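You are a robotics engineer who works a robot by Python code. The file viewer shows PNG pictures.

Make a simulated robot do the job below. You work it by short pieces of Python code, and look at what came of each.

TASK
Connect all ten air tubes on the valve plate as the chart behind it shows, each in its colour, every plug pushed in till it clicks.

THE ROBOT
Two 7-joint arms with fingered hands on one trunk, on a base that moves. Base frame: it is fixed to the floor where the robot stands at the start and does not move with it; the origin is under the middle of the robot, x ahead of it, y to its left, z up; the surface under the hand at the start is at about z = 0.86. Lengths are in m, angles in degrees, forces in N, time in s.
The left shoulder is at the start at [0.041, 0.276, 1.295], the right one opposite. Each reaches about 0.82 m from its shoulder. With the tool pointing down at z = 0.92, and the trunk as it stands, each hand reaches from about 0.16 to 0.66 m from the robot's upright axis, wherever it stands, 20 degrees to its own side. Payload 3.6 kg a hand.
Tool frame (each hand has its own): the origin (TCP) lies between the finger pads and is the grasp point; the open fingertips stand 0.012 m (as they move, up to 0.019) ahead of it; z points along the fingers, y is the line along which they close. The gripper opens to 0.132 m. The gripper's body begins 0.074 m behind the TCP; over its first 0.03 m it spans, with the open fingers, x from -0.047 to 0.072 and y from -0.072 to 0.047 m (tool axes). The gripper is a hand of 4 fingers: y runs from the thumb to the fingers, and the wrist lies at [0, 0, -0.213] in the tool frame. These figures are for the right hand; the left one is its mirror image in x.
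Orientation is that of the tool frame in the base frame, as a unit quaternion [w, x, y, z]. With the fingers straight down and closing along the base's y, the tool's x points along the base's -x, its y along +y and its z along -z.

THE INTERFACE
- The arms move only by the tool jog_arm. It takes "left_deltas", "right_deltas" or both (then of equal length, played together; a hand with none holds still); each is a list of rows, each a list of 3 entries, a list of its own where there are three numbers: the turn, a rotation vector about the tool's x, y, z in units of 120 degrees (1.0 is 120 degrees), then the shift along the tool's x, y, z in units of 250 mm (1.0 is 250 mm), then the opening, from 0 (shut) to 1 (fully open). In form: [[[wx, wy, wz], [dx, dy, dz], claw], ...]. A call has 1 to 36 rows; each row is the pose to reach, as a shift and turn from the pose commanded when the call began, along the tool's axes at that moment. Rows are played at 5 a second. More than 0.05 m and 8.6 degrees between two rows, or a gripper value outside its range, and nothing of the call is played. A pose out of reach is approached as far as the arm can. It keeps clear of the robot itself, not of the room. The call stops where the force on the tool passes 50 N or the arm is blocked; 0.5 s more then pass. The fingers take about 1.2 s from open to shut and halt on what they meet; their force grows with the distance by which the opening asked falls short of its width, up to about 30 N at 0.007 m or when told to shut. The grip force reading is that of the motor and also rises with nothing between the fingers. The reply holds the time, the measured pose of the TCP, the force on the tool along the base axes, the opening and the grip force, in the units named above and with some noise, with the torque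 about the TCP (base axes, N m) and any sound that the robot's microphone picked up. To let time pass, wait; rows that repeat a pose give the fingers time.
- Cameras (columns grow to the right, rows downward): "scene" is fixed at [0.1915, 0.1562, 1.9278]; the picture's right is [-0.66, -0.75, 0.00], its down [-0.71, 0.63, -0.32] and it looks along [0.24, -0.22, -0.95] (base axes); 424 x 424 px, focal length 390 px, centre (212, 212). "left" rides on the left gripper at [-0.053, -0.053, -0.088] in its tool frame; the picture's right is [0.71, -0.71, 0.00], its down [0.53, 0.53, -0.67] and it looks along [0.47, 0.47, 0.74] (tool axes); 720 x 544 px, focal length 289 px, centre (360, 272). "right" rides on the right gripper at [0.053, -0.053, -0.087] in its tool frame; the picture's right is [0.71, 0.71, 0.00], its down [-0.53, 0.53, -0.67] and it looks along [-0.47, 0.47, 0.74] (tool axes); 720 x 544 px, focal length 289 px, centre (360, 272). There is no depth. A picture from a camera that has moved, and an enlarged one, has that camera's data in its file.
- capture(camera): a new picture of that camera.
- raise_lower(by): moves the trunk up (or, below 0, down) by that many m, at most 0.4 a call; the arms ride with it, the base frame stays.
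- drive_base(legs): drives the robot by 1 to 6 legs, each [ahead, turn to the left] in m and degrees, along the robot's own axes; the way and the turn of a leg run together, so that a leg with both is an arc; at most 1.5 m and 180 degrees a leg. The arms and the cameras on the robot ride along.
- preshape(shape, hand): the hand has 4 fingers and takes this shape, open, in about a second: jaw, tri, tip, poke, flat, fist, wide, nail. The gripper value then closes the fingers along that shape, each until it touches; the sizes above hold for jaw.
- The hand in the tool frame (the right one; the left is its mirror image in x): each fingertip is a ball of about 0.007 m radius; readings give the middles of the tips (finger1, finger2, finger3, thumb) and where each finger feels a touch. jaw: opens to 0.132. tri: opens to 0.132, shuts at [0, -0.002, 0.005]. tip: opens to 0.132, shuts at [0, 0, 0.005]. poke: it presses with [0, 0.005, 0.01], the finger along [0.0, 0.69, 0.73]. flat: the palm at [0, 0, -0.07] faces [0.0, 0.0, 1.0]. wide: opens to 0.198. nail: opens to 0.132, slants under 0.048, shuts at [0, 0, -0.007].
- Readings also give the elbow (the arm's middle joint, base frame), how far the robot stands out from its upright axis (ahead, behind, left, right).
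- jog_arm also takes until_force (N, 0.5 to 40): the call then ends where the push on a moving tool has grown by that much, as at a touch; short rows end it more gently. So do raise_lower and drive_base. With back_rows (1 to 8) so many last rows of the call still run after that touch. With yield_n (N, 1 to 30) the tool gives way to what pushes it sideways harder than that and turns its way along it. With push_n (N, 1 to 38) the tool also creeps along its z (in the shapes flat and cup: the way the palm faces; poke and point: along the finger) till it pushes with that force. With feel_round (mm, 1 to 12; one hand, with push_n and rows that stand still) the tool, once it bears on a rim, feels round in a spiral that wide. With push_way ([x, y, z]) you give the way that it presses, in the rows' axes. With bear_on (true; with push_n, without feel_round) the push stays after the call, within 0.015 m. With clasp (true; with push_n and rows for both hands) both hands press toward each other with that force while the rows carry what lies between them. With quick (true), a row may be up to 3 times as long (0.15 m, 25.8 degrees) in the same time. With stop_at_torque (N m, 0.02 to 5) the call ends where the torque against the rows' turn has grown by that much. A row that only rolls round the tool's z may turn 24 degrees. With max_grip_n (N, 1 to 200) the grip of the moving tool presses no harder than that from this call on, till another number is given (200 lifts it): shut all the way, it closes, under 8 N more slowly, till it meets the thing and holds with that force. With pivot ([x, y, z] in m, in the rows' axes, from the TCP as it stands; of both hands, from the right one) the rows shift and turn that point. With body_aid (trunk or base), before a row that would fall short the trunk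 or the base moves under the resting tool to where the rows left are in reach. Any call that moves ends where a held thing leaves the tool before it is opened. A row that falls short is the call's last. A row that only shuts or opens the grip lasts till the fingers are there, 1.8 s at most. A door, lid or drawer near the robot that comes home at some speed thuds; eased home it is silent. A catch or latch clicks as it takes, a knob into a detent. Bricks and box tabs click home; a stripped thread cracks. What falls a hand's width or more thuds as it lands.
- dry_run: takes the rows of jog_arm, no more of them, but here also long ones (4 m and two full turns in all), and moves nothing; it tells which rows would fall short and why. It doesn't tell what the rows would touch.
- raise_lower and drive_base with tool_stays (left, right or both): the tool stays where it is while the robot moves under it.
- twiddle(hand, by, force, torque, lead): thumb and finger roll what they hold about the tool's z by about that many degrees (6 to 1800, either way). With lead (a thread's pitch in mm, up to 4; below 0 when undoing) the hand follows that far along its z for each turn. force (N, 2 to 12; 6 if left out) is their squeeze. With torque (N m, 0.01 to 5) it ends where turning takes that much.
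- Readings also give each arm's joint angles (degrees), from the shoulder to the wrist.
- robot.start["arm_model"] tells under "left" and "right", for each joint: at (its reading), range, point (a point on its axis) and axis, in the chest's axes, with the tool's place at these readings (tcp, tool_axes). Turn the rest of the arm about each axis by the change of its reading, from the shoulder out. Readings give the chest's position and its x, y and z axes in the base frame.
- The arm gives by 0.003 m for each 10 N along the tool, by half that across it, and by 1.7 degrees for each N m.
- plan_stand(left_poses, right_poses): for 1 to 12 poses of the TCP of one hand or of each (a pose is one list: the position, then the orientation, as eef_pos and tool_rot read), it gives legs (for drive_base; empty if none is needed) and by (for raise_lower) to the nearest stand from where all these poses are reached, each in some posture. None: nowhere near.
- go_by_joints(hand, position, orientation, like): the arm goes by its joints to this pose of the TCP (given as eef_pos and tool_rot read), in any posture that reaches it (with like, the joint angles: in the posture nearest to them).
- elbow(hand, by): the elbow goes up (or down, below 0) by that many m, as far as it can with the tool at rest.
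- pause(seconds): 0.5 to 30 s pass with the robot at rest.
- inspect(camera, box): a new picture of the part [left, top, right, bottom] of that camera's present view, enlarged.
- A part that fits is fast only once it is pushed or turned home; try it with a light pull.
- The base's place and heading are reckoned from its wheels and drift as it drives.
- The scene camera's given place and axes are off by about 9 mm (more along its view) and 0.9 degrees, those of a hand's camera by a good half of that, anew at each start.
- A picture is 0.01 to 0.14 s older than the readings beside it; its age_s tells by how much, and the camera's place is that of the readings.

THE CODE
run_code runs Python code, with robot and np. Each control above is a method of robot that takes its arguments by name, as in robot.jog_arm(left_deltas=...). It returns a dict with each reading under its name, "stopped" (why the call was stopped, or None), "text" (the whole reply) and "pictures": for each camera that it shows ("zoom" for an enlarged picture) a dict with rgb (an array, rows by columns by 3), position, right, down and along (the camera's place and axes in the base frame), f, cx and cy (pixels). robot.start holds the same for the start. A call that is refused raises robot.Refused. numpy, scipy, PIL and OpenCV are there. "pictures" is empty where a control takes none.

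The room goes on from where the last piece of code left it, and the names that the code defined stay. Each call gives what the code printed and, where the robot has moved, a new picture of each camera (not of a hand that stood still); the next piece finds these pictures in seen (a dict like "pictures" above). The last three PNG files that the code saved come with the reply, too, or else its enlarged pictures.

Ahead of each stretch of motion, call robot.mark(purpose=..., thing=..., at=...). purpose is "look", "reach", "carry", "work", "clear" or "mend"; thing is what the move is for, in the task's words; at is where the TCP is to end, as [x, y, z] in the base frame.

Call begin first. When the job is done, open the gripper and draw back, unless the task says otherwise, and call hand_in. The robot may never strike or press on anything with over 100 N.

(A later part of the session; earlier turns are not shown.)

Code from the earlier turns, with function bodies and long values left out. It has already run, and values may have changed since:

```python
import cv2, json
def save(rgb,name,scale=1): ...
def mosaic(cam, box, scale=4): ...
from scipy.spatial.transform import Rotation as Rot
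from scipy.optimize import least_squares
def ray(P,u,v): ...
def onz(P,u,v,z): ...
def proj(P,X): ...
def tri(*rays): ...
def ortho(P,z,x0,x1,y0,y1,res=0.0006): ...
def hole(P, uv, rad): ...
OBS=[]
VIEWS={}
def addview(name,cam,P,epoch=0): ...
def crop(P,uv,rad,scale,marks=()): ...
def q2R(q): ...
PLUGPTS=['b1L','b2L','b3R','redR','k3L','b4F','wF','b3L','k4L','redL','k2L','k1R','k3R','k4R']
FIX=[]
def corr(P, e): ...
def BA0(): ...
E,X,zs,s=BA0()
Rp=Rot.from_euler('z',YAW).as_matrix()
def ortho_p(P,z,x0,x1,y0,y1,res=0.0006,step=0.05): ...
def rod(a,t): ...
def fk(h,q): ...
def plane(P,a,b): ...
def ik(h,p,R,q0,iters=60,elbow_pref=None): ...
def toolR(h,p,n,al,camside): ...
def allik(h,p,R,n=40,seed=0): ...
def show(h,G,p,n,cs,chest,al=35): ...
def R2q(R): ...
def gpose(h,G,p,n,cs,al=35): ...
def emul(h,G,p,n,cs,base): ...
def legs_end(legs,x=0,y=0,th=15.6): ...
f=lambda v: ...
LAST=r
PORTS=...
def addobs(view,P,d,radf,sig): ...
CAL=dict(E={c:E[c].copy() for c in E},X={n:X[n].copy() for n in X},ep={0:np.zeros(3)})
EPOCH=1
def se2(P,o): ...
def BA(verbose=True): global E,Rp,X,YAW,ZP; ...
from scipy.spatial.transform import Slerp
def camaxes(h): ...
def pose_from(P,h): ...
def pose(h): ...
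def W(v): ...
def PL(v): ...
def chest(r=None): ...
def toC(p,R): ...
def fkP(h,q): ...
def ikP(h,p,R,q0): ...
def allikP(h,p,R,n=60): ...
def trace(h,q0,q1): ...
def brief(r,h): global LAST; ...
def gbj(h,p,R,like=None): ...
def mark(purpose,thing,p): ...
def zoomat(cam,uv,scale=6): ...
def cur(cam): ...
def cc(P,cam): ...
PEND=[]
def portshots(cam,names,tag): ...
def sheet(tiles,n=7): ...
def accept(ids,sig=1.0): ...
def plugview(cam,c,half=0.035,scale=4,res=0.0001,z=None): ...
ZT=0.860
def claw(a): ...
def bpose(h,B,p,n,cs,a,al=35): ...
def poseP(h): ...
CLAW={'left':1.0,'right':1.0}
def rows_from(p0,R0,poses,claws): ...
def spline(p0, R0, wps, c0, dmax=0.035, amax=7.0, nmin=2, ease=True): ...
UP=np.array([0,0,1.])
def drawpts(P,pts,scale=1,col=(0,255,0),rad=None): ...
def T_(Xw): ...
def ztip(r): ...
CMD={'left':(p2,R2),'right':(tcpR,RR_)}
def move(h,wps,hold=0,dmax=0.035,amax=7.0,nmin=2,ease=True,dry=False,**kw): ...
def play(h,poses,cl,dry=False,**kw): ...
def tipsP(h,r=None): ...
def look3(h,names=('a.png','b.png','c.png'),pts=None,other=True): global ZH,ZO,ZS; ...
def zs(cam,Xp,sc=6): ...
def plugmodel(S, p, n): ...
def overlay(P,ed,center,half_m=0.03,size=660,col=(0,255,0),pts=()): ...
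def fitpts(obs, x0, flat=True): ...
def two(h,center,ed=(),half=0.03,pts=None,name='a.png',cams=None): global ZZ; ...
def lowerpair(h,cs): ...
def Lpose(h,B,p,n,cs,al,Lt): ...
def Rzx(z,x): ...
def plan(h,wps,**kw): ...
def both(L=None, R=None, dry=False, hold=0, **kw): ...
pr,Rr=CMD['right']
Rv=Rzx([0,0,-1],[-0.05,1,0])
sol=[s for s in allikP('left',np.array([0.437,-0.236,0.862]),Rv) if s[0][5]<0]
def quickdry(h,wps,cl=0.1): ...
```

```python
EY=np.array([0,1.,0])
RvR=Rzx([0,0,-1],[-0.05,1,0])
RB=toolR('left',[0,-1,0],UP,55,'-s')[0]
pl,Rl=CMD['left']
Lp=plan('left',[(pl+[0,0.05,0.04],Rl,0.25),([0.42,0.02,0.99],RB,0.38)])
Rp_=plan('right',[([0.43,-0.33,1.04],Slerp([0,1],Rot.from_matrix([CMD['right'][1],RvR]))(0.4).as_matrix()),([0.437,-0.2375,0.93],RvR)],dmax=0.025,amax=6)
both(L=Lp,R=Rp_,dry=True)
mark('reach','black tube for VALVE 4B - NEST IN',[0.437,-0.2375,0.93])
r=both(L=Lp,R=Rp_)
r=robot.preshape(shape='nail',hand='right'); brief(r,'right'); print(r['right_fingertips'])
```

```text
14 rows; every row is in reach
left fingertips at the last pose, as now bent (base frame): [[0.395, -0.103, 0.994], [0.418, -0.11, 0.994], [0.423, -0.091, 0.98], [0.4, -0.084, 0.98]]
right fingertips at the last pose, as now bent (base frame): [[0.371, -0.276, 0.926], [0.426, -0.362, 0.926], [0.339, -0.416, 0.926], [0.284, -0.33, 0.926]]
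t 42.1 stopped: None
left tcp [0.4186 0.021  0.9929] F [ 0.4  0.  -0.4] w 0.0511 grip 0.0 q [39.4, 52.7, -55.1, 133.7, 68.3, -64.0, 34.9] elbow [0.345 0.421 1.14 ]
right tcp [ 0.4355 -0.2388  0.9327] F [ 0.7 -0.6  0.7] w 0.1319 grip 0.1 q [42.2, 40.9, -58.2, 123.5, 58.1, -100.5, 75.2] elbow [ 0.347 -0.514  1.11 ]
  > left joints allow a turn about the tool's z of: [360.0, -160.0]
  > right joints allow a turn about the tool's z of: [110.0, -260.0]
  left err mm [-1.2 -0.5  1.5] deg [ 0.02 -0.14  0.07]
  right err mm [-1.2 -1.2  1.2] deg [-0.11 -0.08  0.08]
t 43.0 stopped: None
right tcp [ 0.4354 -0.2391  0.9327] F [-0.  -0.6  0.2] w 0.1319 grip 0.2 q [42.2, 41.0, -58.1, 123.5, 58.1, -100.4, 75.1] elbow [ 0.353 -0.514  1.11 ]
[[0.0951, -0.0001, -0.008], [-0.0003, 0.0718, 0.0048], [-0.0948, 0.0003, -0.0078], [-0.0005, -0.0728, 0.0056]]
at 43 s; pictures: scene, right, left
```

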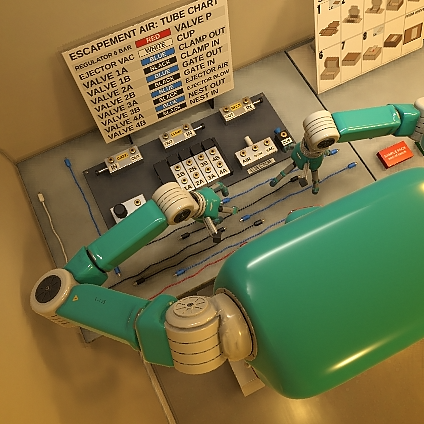

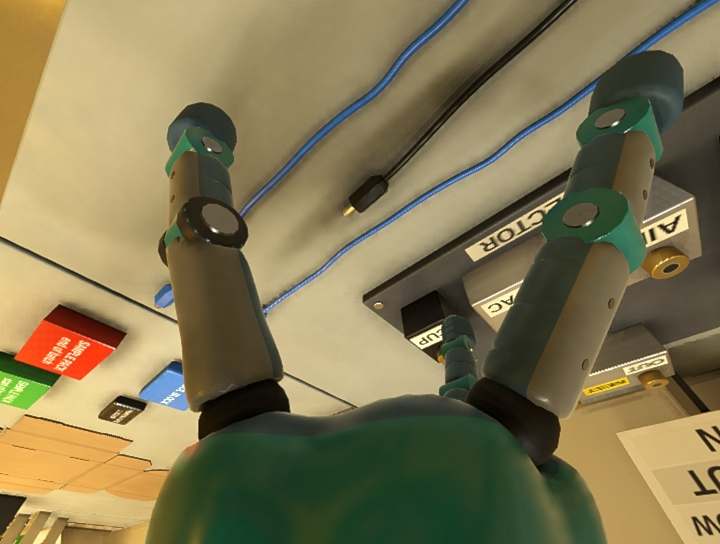

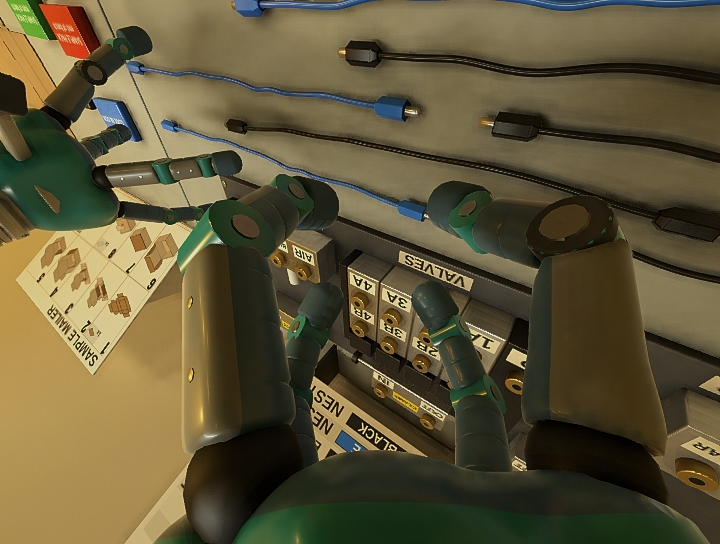

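```python
def simq(h,q0,poses,w=None,sub=3):
    q=np.radians(q0).astype(float); out=[]
    w=np.ones(7) if w is None else np.array(w,float)
    p0,R0,_=fkP(h,q)
    for p,R in poses:
        for k in range(1,sub+1):
            pt=p0+(p-p0)*k/sub; Rt=Rot.from_rotvec(Rot.from_matrix(R@R0.T).as_rotvec()*k/sub).as_matrix()@R0
            pc,Rc=toC(W(pt),Rp@Rt)
            for it in range(2):
                pp,RR,pts,axs=fk(h,q)
                e=np.concatenate([pc-pp,0.3*Rot.from_matrix(Rc@RR.T).as_rotvec()])
                J=np.vstack([np.cross(axs,pp-pts).T,0.3*axs.T])*w
                q=q+w*(J.T@np.linalg.solve(J@J.T+1e-5*np.eye(6),e))
        p0,R0=p,R; out.append((np.degrees(q),fkP(h,q)[2][3]))
    return out
o=simq('left',[39.1,9.5,-67.8,97.2,35.9,-53.4,49.8],Lp[0]); print(o[-1][0].round(1),o[-1][1],'real',LAST['left_joint angles'])
o=simq('right',[-1.6,65.7,1.5,118.6,118.4,-77.4,-22.1],Rp_[0]); print(o[-1][0].round(1),o[-1][1],'real',LAST['right_joint angles'])
PEND.clear()
t=portshots('left',['AIR','BLOW','4A','4B','3A','3B','2B','P','REG','CIN','COUT'],'v3')+portshots('right',['AIR','NOUT'],'v3')
save(sheet(t),'a.png')
save(plugview('right',[0.437,-0.24],0.03,4),'b.png')
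```

```text
[ 40.1  52.9 -56.2 132.9  68.7 -63.1  34.6] [0.3477 0.4213 1.1398] real [39.4, 52.7, -55.1, 133.7, 68.3, -64.0, 34.8]
[  39.4   38.7  -55.1  122.4   56.  -103.    72.8] [ 0.3431 -0.5069  1.094 ] real [42.2, 41.0, -58.1, 123.5, 58.1, -100.4, 75.1]
at 43 s; pictures: a.png, b.png
```

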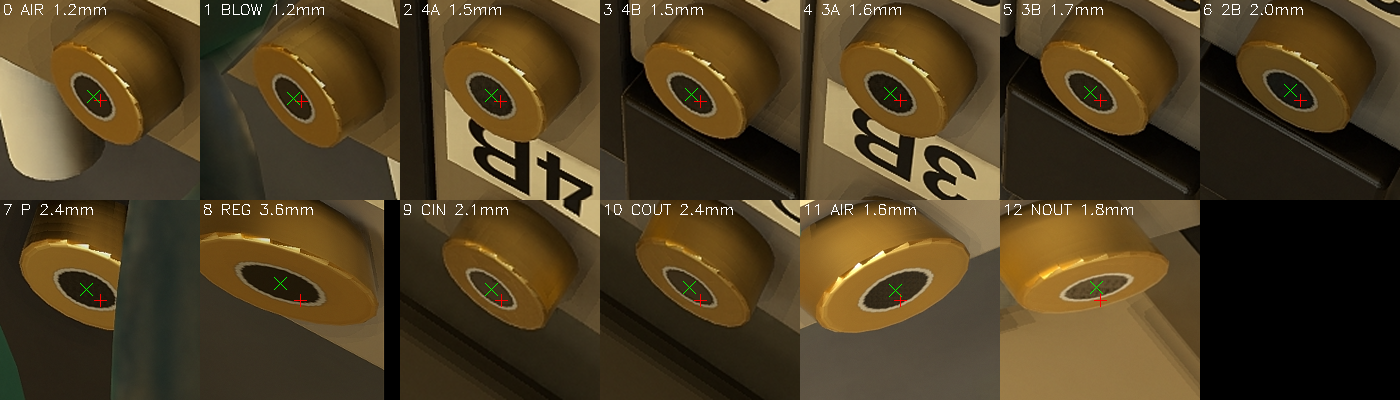

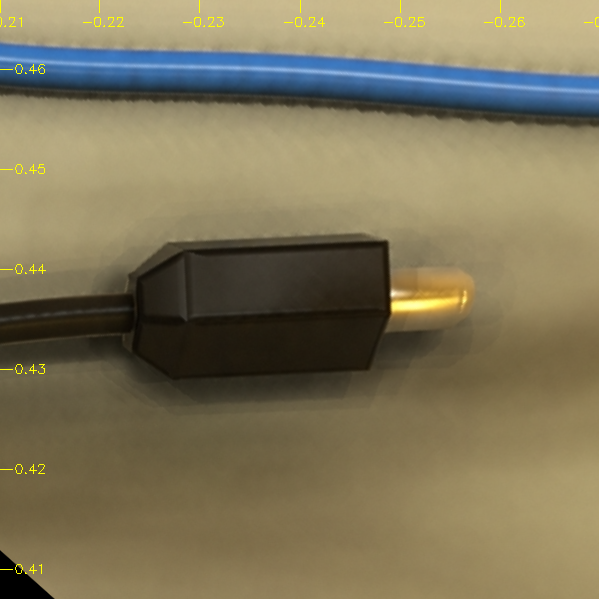

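```python
accept([0,1,2,3,4,5,6,8,9,10,11,12],0.6)
s=BA()
for n in ['1A','4B','NIN','GIN','CUP','k1R']: print(n,PL(X[n]))
ZPLUG=np.mean([X[n][2] for n in PLUGPTS])
save(plugview('right',[0.437,-0.24],0.03,4),'b.png')
```

```text
cost 74.03965147537332 yaw -15.422073251141825 zport 0.9096100313066948 zplug 0.8669114877897834 ep {0: array([-0.0016,  0.0014, -0.0021])}
scene [-0.73  6.6  -5.38] [0.01 0.99 0.81] sd [2.1  2.07 1.05]
right [ -4.68   1.47 -11.91] [ 0.21  0.53 -0.15] sd [0.57 0.28 0.17]
left [-9.34 -0.65  0.37] [-0.12  0.23  0.16] sd [0.28 0.37 0.2 ]
{'S0': 0.55, 'R0': 0.75, 'L0': 1.03, 'L1': 0.82, 'R1': 0.38, 'S1': 0.36, 'v2_left': 3.04, 'v2_right': 0.6, 'v3_left': 0.36, 'v3_right': 1.17}
1A [0.5628 0.0606 0.9096]
4B [ 0.6087 -0.0534  0.9096]
NIN [ 0.7187 -0.2253  0.9096]
GIN [0.7186 0.222  0.9096]
CUP [ 0.5629 -0.2688  0.9096]
k1R [0.4507 0.0352 0.8667]
at 43 s; pictures: b.png
```

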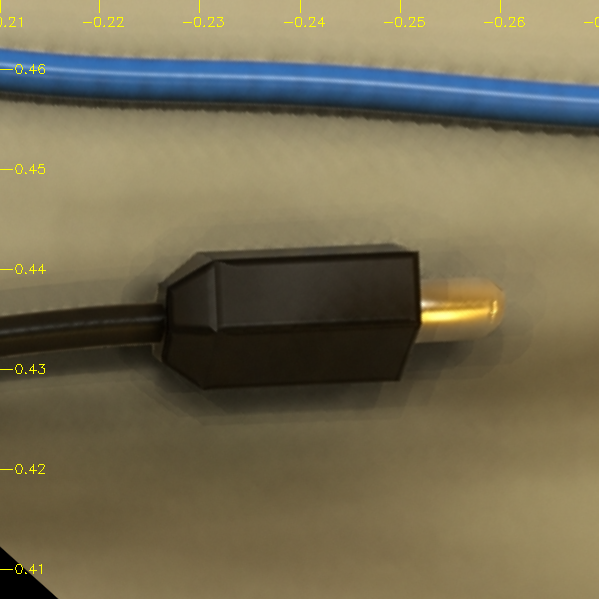

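```python
YAW=np.radians(-15.6); Rp=Rot.from_euler('z',YAW).as_matrix()
CAL['dv']={}
def BA(verbose=True,sp=0.0008,sr=0.0025):
    global E,X,ZP
    names=sorted({o[1] for o in OBS}); idx={n:i for i,n in enumerate(names)}
    cams=['scene','right','left']; eps=sorted(e for e in CAL['ep'] if e!=EPOCH); ne=3*len(eps)
    hv=[v for v in VIEWS if VIEWS[v]['cam']!='scene']; nv=6*len(hv)
    x0=np.concatenate([CAL['E'][c] for c in cams]+[CAL['ep'][e] for e in eps]+[CAL['dv'].get(v,np.zeros(6)) for v in hv]+[CAL['X'][n] for n in names])
    byv={}
    for v,n,uv,s in OBS: byv.setdefault(v,[]).append((idx[n],uv,s))
    byv={v:(np.array([a[0] for a in l]),np.array([a[1] for a in l]),np.array([a[2] for a in l])[:,None]) for v,l in byv.items()}
    ip=[idx[n] for n in PORTS]; ig=[idx[n] for n in PLUGPTS]; isc=[idx[n] for n in names if n.startswith('scr')]
    def unpack(x):
        return {c:x[6*i:6*i+6] for i,c in enumerate(cams)},{e:x[18+3*i:21+3*i] for i,e in enumerate(eps)},{v:x[18+ne+6*i:24+ne+6*i] for i,v in enumerate(hv)},x[18+ne+nv:].reshape(-1,3)
    def views(Ee,ep,dv):
        PV={}
        for v,d in VIEWS.items():
            P=corr(d['P'],Ee[d['cam']]+dv.get(v,0))
            if d['cam']!='scene' and d['epoch'] in ep: P=se2(P,ep[d['epoch']])
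            PV[v]=P
        return PV
    def res(x):
        Ee,ep,dv,XX=unpack(x); PV=views(Ee,ep,dv)
        r=[((proj(PV[v],XX[i])-uv)/s).ravel() for v,(i,uv,s) in byv.items()]
        for v,Xf,uv,s in FIX:
            e=VIEWS[v]['epoch']
            if e in ep: Xf=Rot.from_euler('z',ep[e][2]).apply(Xf)+[ep[e][0],ep[e][1],0]
            r.append((proj(PV[v],Xf)-uv)/s)
        r+=[Ee['scene']/np.array([.015,.015,.012,.012,.012,.03]),Ee['right']/np.array([.005,.005,.008,.005,.005,.005]),Ee['left']/np.array([.005,.005,.008,.005,.005,.005])]
        r+=[ep[e]/0.03 for e in ep]+[dv[v]/np.array([sp]*3+[sr]*3) for v in hv]
        r+=[(XX[ip,2]-XX[ip,2].mean())/0.0001,(XX[ig,2]-XX[ig,2].mean())/0.0005,(XX[isc,2]-XX[isc,2].mean())/0.0003]
        r+=[[(np.linalg.norm(XX[idx['1A']]-XX[idx['4A']])-0.114)/0.0001]]
        return np.concatenate(r)
    s=least_squares(res,x0,loss='soft_l1',x_scale=0.001,max_nfev=25)
    Ee,ep,dv,XX=unpack(s.x); CAL['E']=Ee; CAL['ep'].update(ep); CAL['dv']=dv; CAL['X']={n:XX[i] for n,i in idx.items()}
    E=Ee; X=CAL['X']; ZP=XX[ip,2].mean()
    if verbose:
        PV=views(Ee,ep,dv)
        print('cost',s.cost,'zport',ZP,'zplug',XX[ig,2].mean(),'ep',ep)
        cov=np.linalg.inv(s.jac.T@s.jac); sd=np.sqrt(np.diag(cov))
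        for i,c in enumerate(cams): print(c,(E[c][:3]*1000).round(2),np.degrees(E[c][3:]).round(2),'sd',(sd[6*i:6*i+3]*1000).round(2))
        for v,(i,uv,s_) in byv.items(): print(v,round(float(np.sqrt(np.mean((proj(PV[v],XX[i])-uv)**2))),2),(dv[v][:3]*1000).round(1) if v in dv else '',np.degrees(dv[v][3:]).round(2) if v in dv else '')
    return s
s=BA()
for n in PORTS: print(n,PL(X[n]))
ZPLUG=np.mean([X[n][2] for n in PLUGPTS])
save(plugview('right',[0.437,-0.24],0.03,4),'b.png')
```

```text
cost 19.942644045321703 zport 0.9091405683958609 zplug 0.8657579156917047 ep {0: array([-0.0014,  0.0003, -0.0011])}
scene [ 0.42  4.64 -6.03] [-0.09  0.92  0.92] sd [2.61 2.48 1.91]
right [ -3.84  -0.01 -11.31] [ 0.04  0.39 -0.08] sd [0.96 0.91 0.92]
left [-8.48 -0.45  0.95] [ 0.04 -0.    0.17] sd [0.71 0.89 0.89]
S0 0.5  
R0 0.62 [ 0.1 -0.2  0.3] [ 0.    0.04 -0.01]
L0 0.41 [-0.3 -0.1 -0.1] [ 0.03 -0.08 -0.02]
L1 0.7 [ 0.  -0.2  0.2] [-0.03  0.04 -0.02]
R1 0.15 [-0.1  0.  -0.2] [ 0.06  0.04 -0.06]
S1 0.23  
v2_left 0.11 [-0.2  0.2  0.5] [ 0.04 -0.02  0.02]
v2_right 0.06 [-0.1 -0.2 -0.1] [ 0.   -0.04  0.  ]
v3_left 0.07 [ 0.4  0.2 -0.8] [-0.04  0.06  0.06]
v3_right 0.02 [-0.   0.4 -0.1] [-0.06  0.02  0.04]
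1A [0.563  0.0622 0.9091]
2A [0.563  0.0242 0.9091]
3A [ 0.563  -0.0138  0.9091]
4A [ 0.563  -0.0518  0.9092]
1B [0.609  0.0622 0.9092]
2B [0.6091 0.0242 0.9091]
3B [ 0.609  -0.0138  0.9091]
4B [ 0.609  -0.0518  0.9091]
AIR [ 0.5631 -0.1297  0.9091]
BLOW [ 0.5631 -0.1697  0.9091]
VAC [ 0.5632 -0.2096  0.9091]
CUP [ 0.5632 -0.2671  0.9092]
P [0.563  0.1012 0.9091]
REG [0.563  0.2081 0.9091]
GIN [0.7188 0.2241 0.9091]
GOUT [0.7188 0.1561 0.9091]
COUT [0.7189 0.0493 0.9091]
CIN [ 0.7189 -0.0187  0.9091]
NOUT [ 0.7189 -0.1556  0.9091]
NIN [ 0.7189 -0.2235  0.9091]
at 43 s; pictures: b.png
```

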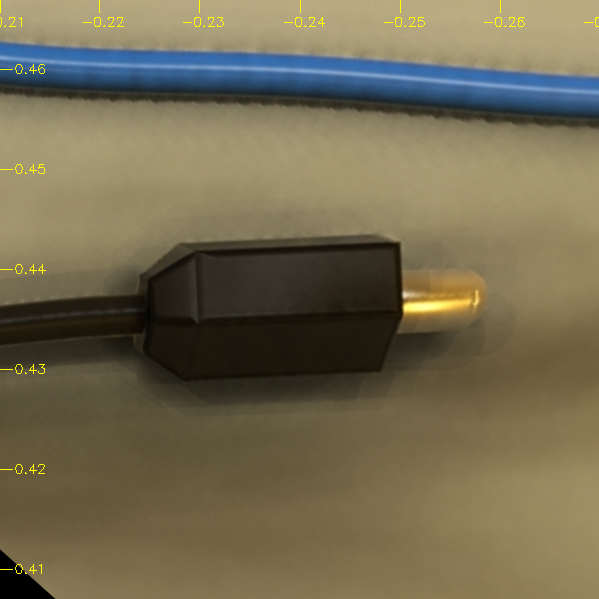

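```python
CMD['left']=poseP('left'); CMD['right']=poseP('right'); CLAW['right']=1.0
C=np.array([0.4352,-0.2385,0.0])
r=move('right',[(C+[0,0,0.905],RvR,0.3),(C+[0,0,0.890],RvR,0.165),(C+[0,0,0.880],RvR,0.165)],dmax=0.008,hold=2)
print(r['right_fingertips']); print(tipsP('right'))
two('right',C+[0,0,0.875],(),0.04)
```

```text
t 45.7 stopped: None
right tcp [ 0.4345 -0.2369  0.8789] F [0.4 0.2 0. ] w 0.0227 grip 0.2 q [38.5, 39.1, -62.4, 117.5, 51.5, -94.5, 71.9] elbow [ 0.336 -0.513  1.09 ]
  > left_mean force: [-0.03, -0.25, 0.0]
  > right_mean force: [0.11, 0.01, -0.27]
  > right joints allow a turn about the tool's z of: [120.0, -300.0]
  err mm [ 0.   2.8 -0.9] deg [-0.04 -0.03  0.06]
[[0.0935, 0.0001, -0.0066], [0.0003, 0.0132, -0.0088], [-0.0937, 0.0, -0.0068], [0.0, -0.0176, -0.0078]]
[[ 0.4305 -0.1423  0.8856]
 [ 0.4484 -0.2347  0.8879]
 [ 0.44   -0.3292  0.8859]
 [ 0.4176 -0.2365  0.8869]]
at 46 s; pictures: scene, right, a.png
```

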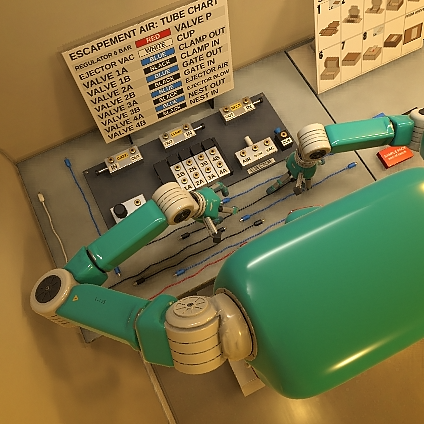

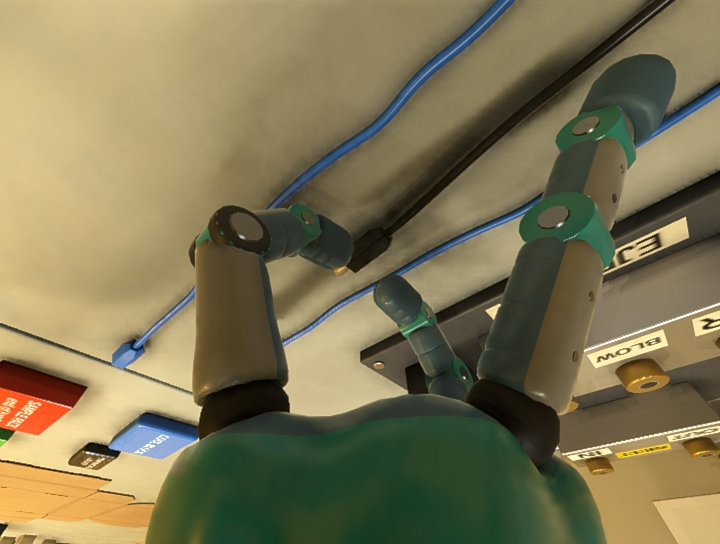

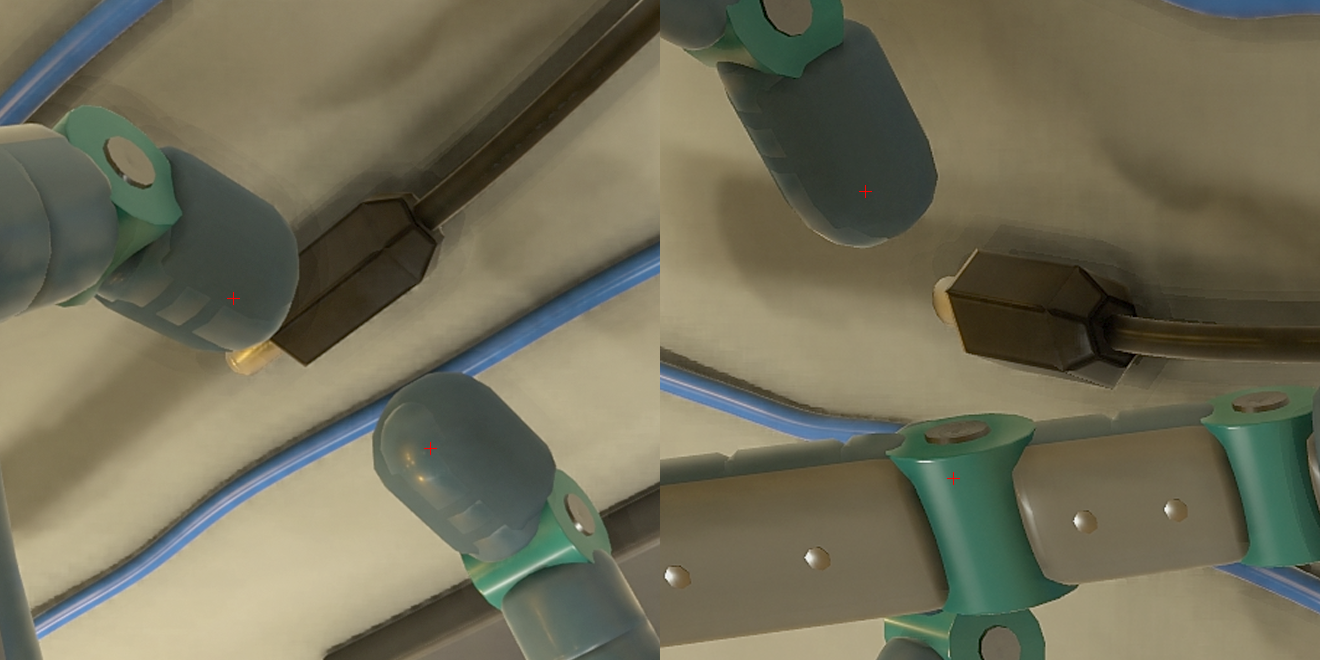

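```python
def topview(cam,x0,x1,y0,y1,z=None,res=0.0004,sc=2,pts=(),step=0.02):
    P=cc(mosaic(cam,[0,0,720,544] if cam!='scene' else [0,70,424,353],sc),cam)
    z=ZT+0.003 if z is None else z
    im=ortho_p(P,z,x0,x1,y0,y1,res,step)
    for p in pts: cv2.circle(im,(int((y1-p[1])/res),int((x1-p[0])/res)),int(0.008/res),(255,0,0),1)
    return im
tp=tipsP('right')
a=topview('right',0.36,0.50,-0.40,-0.08,pts=tp,res=0.0003); b=topview('left',0.36,0.50,-0.40,-0.08,pts=tp,res=0.0003,sc=3)
save(np.vstack([a,b]),'a.png')
```

```text
at 46 s; pictures: a.png
```

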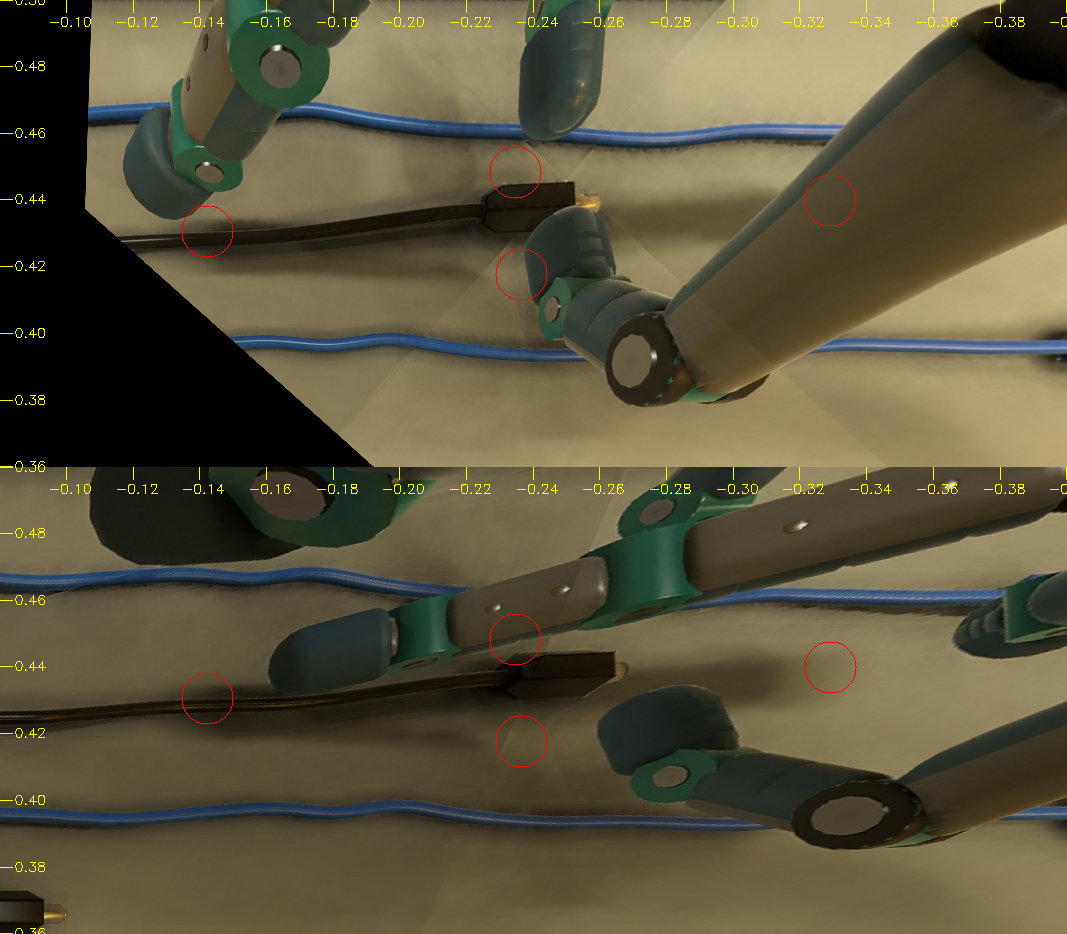

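```python
CMD['right']=poseP('right')
RvR=Rzx([0,0,-1],[0.045,1,0])
C=np.array([0.4368,-0.2385,0.0])
r=move('right',[(C+[0,0,0.872],RvR),(C+[0,0,0.857],RvR)],dmax=0.004,until_force=3)
print(r['right_fingertips']); print(tipsP('right'))
two('right',C+[0,0,0.868],(),0.03)
```

```text
t 47.8 stopped: stopped in row 8 (right hand): the force on the tool changed by as much as was asked; the commanded pose now lies on the row's line, as far along as the tool got
right tcp [ 0.4367 -0.2391  0.86  ] F [ 0.9 -0.9  3. ] w 0.022 grip 0.0 q [36.2, 38.3, -62.4, 114.7, 48.9, -92.8, 75.1] elbow [ 0.329 -0.509  1.081]
  > right_touch: [-, -, -, [0.0007, -0.0174, -0.0003]]
  > right joints allow a turn about the tool's z of: [130.0, -300.0]
  > stopped in row 8 (right hand): the force on the tool changed by as much as was asked; the commanded pose now lies on the row's line, as far along as the tool got
  err mm [ 0.1 -0.1  2.1] deg [-0.15 -0.02 -0.17]
[[0.0935, 0.0001, -0.0066], [0.0005, 0.0174, -0.0073], [-0.0937, 0.0, -0.0068], [-0.0004, -0.0167, -0.0075]]
[[ 0.4414 -0.1452  0.8654]
 [ 0.4543 -0.2389  0.8664]
 [ 0.4324 -0.3322  0.8661]
 [ 0.4202 -0.2382  0.8666]]
at 48 s; pictures: scene, right, a.png
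```

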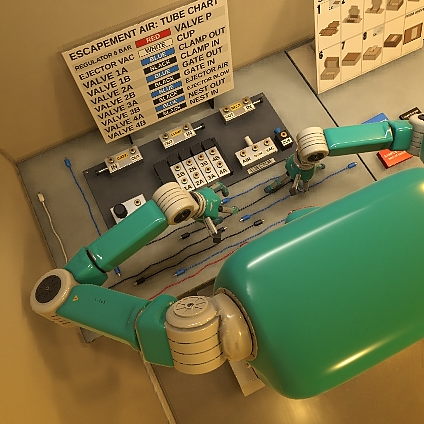

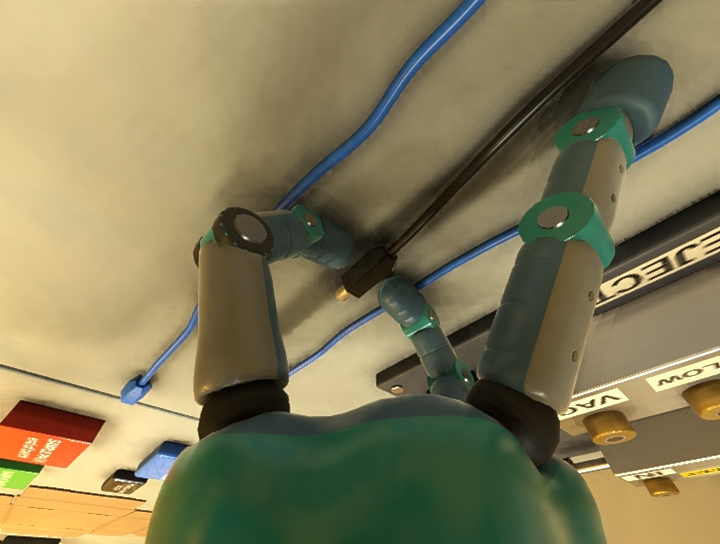

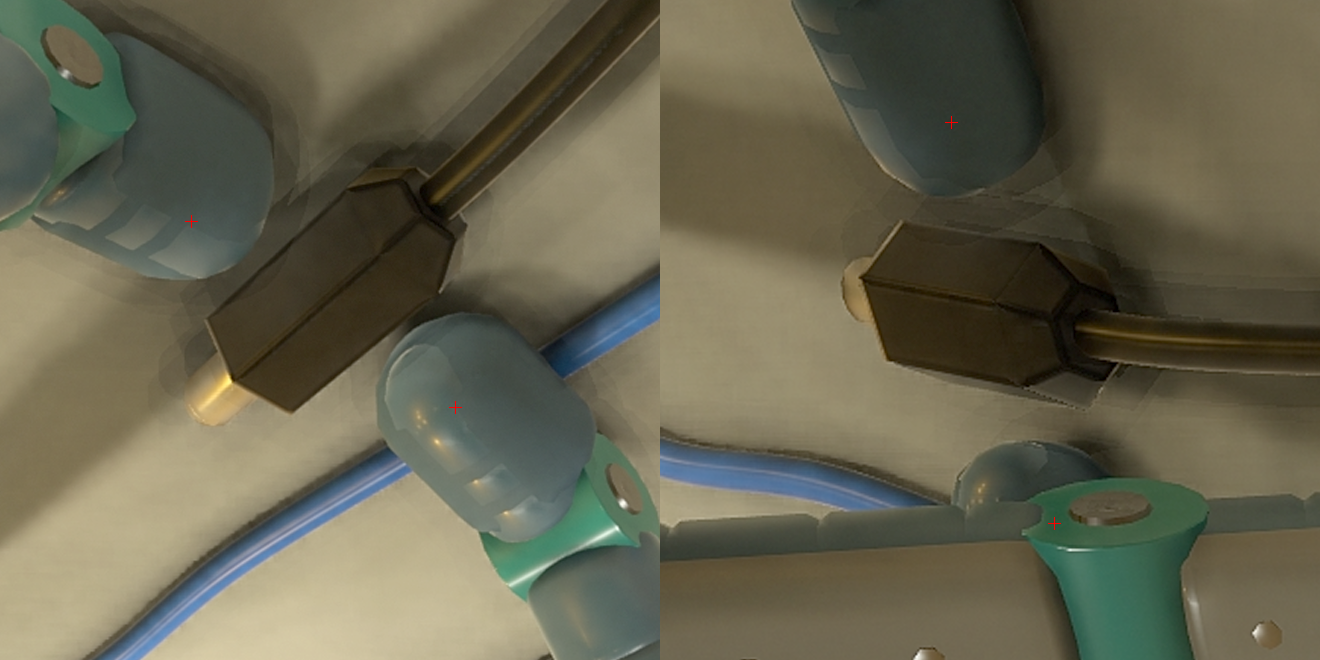

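```python
r=play('right',[CMD['right']]*3,[0,0,0],max_grip_n=5,push_n=3)
print(r['right_fingertips'])
two('right',C+[0,0,0.868],(),0.03,name='b.png')
if r['stopped'] is None:
    CMD['right']=poseP('right'); p,R=CMD['right']
    mark('carry','black tube for VALVE 4B - NEST IN',p+[0,0,0.032])
    r=play('right',[(p+[0,0,0.008*i],R) for i in (1,2,3,4)],[0]*4)
    print(r['right_fingertips'])
    two('right',C+[0,0,0.898],(),0.03)
```

```text
t 49.5 stopped: None
right tcp [ 0.4366 -0.2383  0.8614] F [-1.1 -1.3  4.8] w 0.0095 grip 4.7 q [36.2, 38.4, -62.2, 115.0, 49.1, -92.8, 75.0] elbow [ 0.325 -0.509  1.076]
  > left_mean force: [0.15, 0.23, 0.12]
  > right_mean force: [0.71, 0.08, 4.11]
  > right_touch: [[0.0895, 0.0003, 0.0007], [-0.0006, 0.007, -0.0057], [-0.0902, 0.0004, 0.0011], [0.0004, -0.0078, -0.0063]]
  > right joints allow a turn about the tool's z of: [130.0, -300.0]
  err mm [0.9 0.  1.5] deg [ 0.23  0.   -0.09]
[[0.0894, 0.0, -0.0042], [0.0003, 0.0123, -0.0066], [-0.0903, -0.0004, -0.0043], [-0.0003, -0.0112, -0.0073]]
t 50.8 stopped: None
right tcp [ 0.4377 -0.2398  0.8913] F [ 0.2 -1.4 -0.2] w 0.0097 grip 4.8 q [38.1, 39.3, -59.8, 118.7, 52.4, -96.7, 76.8] elbow [ 0.336 -0.511  1.09 ]
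  > right_touch: [-, [0.0004, 0.0066, -0.0057], -, [-0.0002, -0.007, -0.0056]]
  > right joints allow a turn about the tool's z of: [110.0, -300.0]
  err mm [ 1.5 -0.1 -1.6] deg [-0.07  0.02  0.08]
[[0.0857, 0.0001, -0.0009], [0.0003, 0.0123, -0.0066], [-0.0796, -0.0005, 0.0025], [-0.0003, -0.0112, -0.0073]]
at 51 s; pictures: scene, right, b.png, a.png
```

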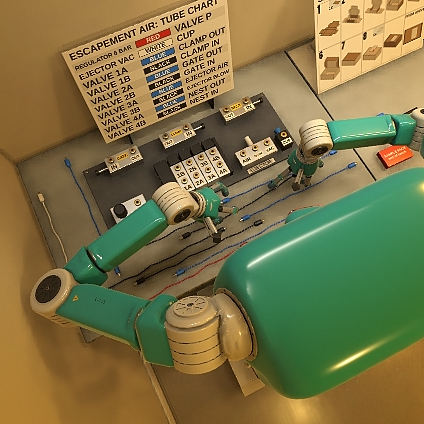

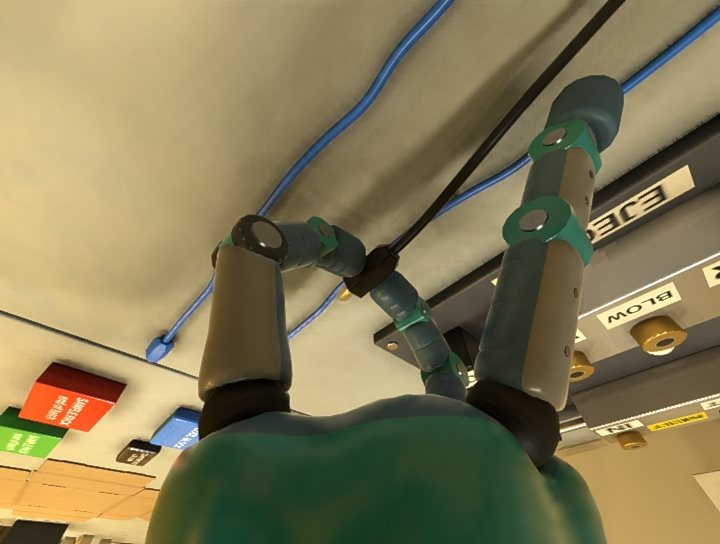

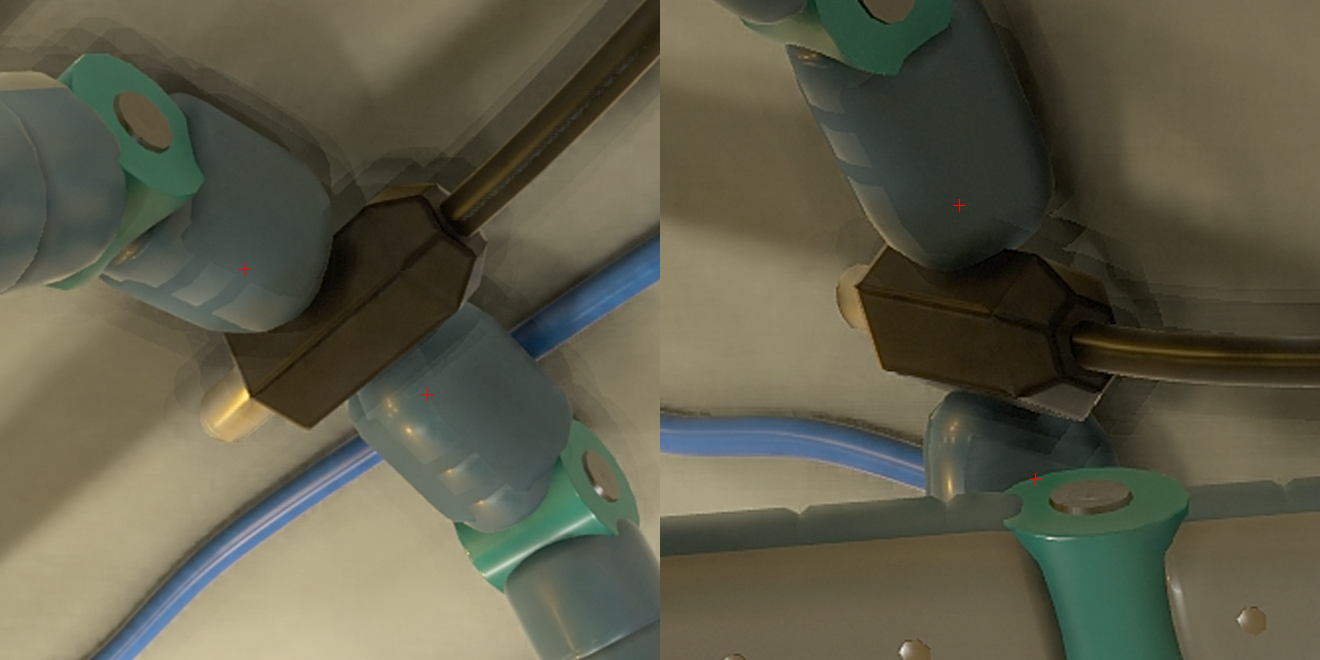

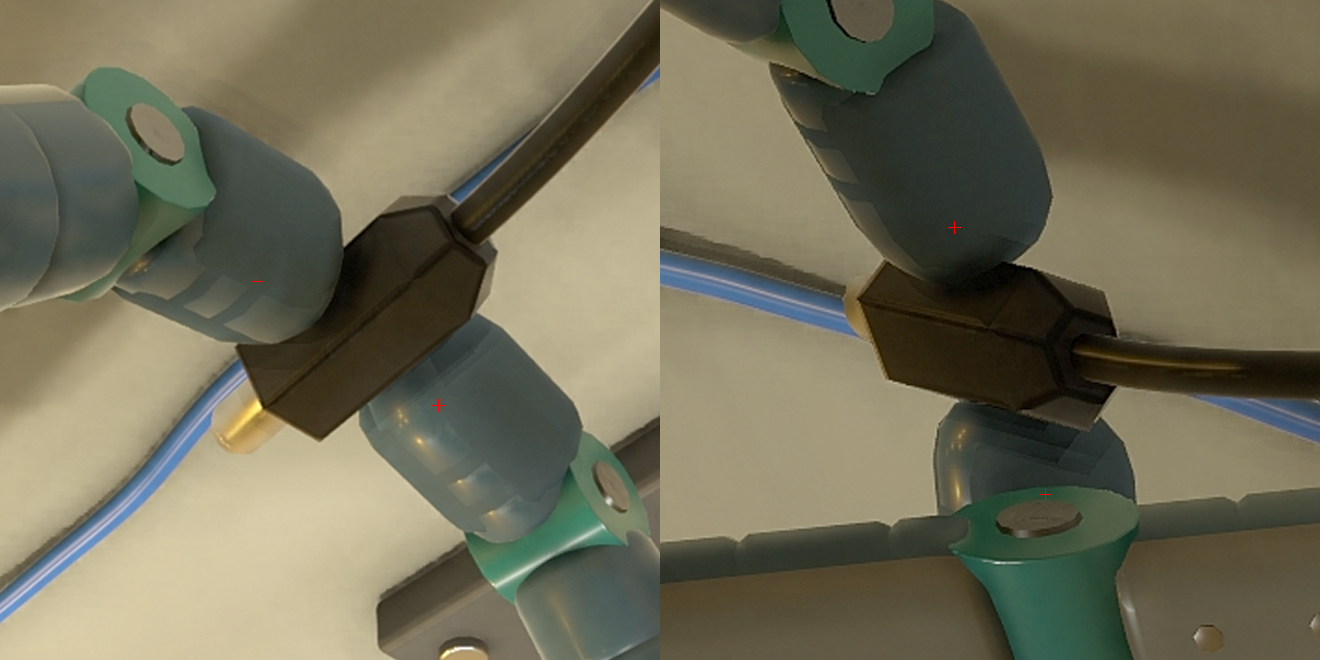

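```python
def elb(h,poses):
    o=simq(h,LAST[h+'_joint angles'],poses); e=np.array([a[1] for a in o]); q=np.array([a[0] for a in o])
    print(h,'elbow min',e.min(0).round(3),'max',e.max(0).round(3),'q end',q[-1].round(0),'q6 range',q[:,5].min().round(),q[:,5].max().round(),'q2min',q[:,1].min().round())
    return o
CMD['right']=poseP('right')
Rp_=plan('right',[([0.434,-0.20,1.02],RvR),([0.43,-0.15,1.185],RvR)],dmax=0.025)
elb('right',Rp_[0]); both(R=Rp_,dry=True)
mark('carry','black tube for VALVE 4B - NEST IN',[0.43,-0.15,1.185])
r=both(R=Rp_); print(r['right_fingertips'])
```

```text
right elbow min [ 0.341 -0.507  1.092] max [ 0.456 -0.381  1.226] q end [  74.   22.  -37.  118.   93. -126.  106.] q6 range -126.0 -98.0 q2min 22.0
14 rows; every row is in reach
right fingertips at the last pose, as now bent (base frame): [[0.397, -0.179, 1.187], [0.382, -0.265, 1.193], [0.346, -0.336, 1.184], [0.36, -0.257, 1.193]]
t 54.2 stopped: None
right tcp [ 0.4255 -0.151   1.1875] F [-1.4  0.3 -0.4] w 0.0096 grip 4.9 q [93.1, 39.9, -59.9, 120.3, 105.6, -98.2, 102.9] elbow [ 0.447 -0.434  1.354]
  > right_touch: [-, [-0.001, 0.0072, -0.0052], -, [0.0001, -0.0071, -0.0047]]
  > right joints allow a turn about the tool's z of: [70.0, -270.0]
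  right err mm [-5.3  1.1  2.2] deg [ 0.04  0.03 -0.29]
[[0.0857, 0.0001, -0.0009], [0.0003, 0.0123, -0.0066], [-0.0796, -0.0005, 0.0025], [-0.0003, -0.0112, -0.0073]]
at 54 s; pictures: scene, right
```

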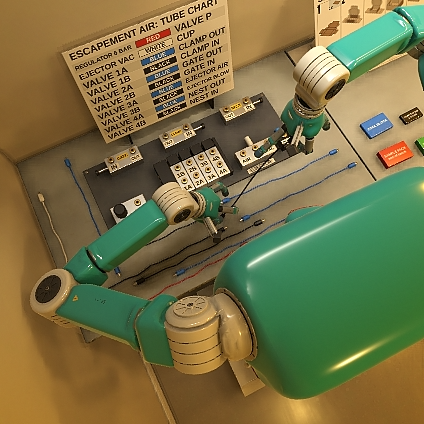

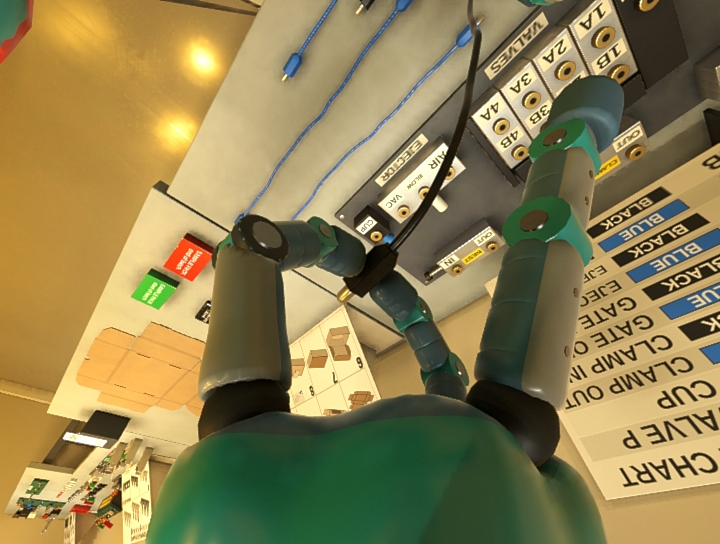

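```python
a=cur('left'); save(a['rgb'],'a.png',1.8)
ZS=zs('scene',[0.43,-0.08,0.98],3); save(ZS['rgb'],'b.png',2)
```

```text
at 56 s; pictures: a.png, b.png
```

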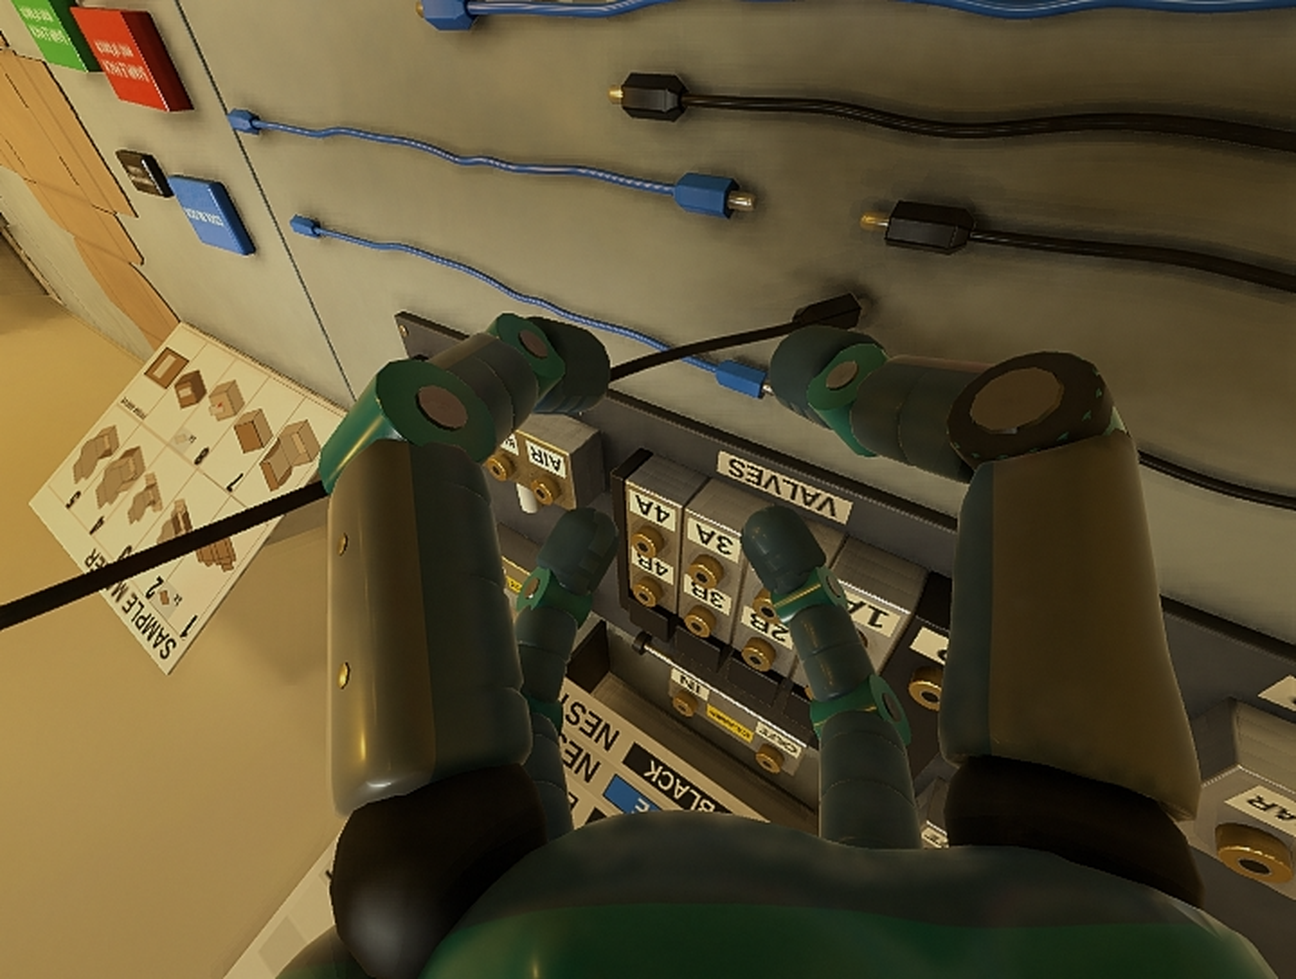

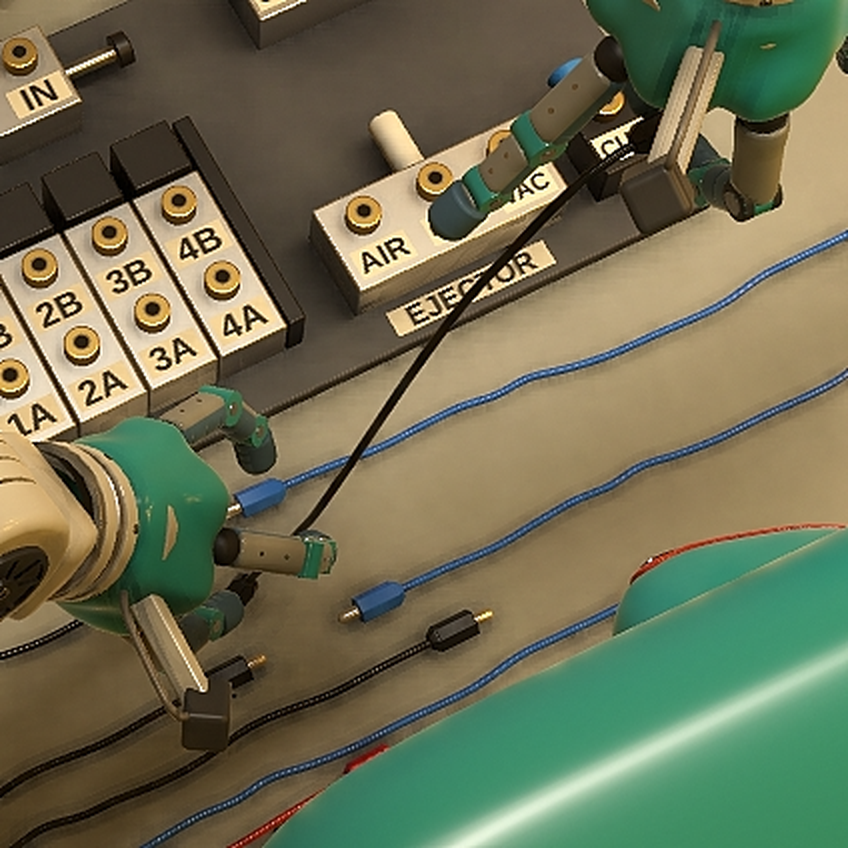

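```python
def tube_tri(P1,pts1,P2,pts2):
    # for each point in view 1 find the crossing of its epipolar plane with the polyline of view 2
    out=[]
    for uv in pts1:
        o,d=ray(P1,*uv); n=np.cross(d,P2['position']-o); best=None
        rs=[ray(P2,*w)[1] for w in pts2]; v=[n@x for x in rs]
        for i in range(len(rs)-1):
            if v[i]*v[i+1]<=0:
                t=v[i]/(v[i]-v[i+1]); dd=rs[i]*(1-t)+rs[i+1]*t; best=tri((o,d),(P2['position'],dd/np.linalg.norm(dd)))[0]
        out.append(None if best is None else PL(best))
    return out
PLc=cc(a,'left')
for x in tube_tri(PLc,[np.array(v)/1.8 for v in [(795,323),(740,335),(680,352),(620,374),(320,490),(150,556),(5,615)]],ZS,[np.array(v)/2 for v in [(240,598),(258,573),(305,525),(345,470),(400,388),(450,318),(500,258),(560,198),(610,158),(640,140)]]): print(x)
print(poseP('right')[0])
ZL=zs('left',[0.43,0.0,0.875],6); ZR=zs('right',[0.43,0.0,0.875],6); ZS6=zs('scene',[0.43,0.0,0.875],6)
save(np.hstack([overlay(P,[],np.array([0.43,0.005,0.875]),0.035) for P in (ZL,ZR,ZS6)]),'a.png')
```

```text
[0.4273 0.0008 0.8852]
[ 0.429  -0.0127  0.9022]
[ 0.4258 -0.0205  0.9308]
[ 0.4251 -0.0273  0.9545]
[ 0.4297 -0.059   1.035 ]
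[ 0.4293 -0.0684  1.0676]
[ 0.4261 -0.0691  1.089 ]
[ 0.4251 -0.1488  1.1871]
at 56 s; pictures: a.png
```

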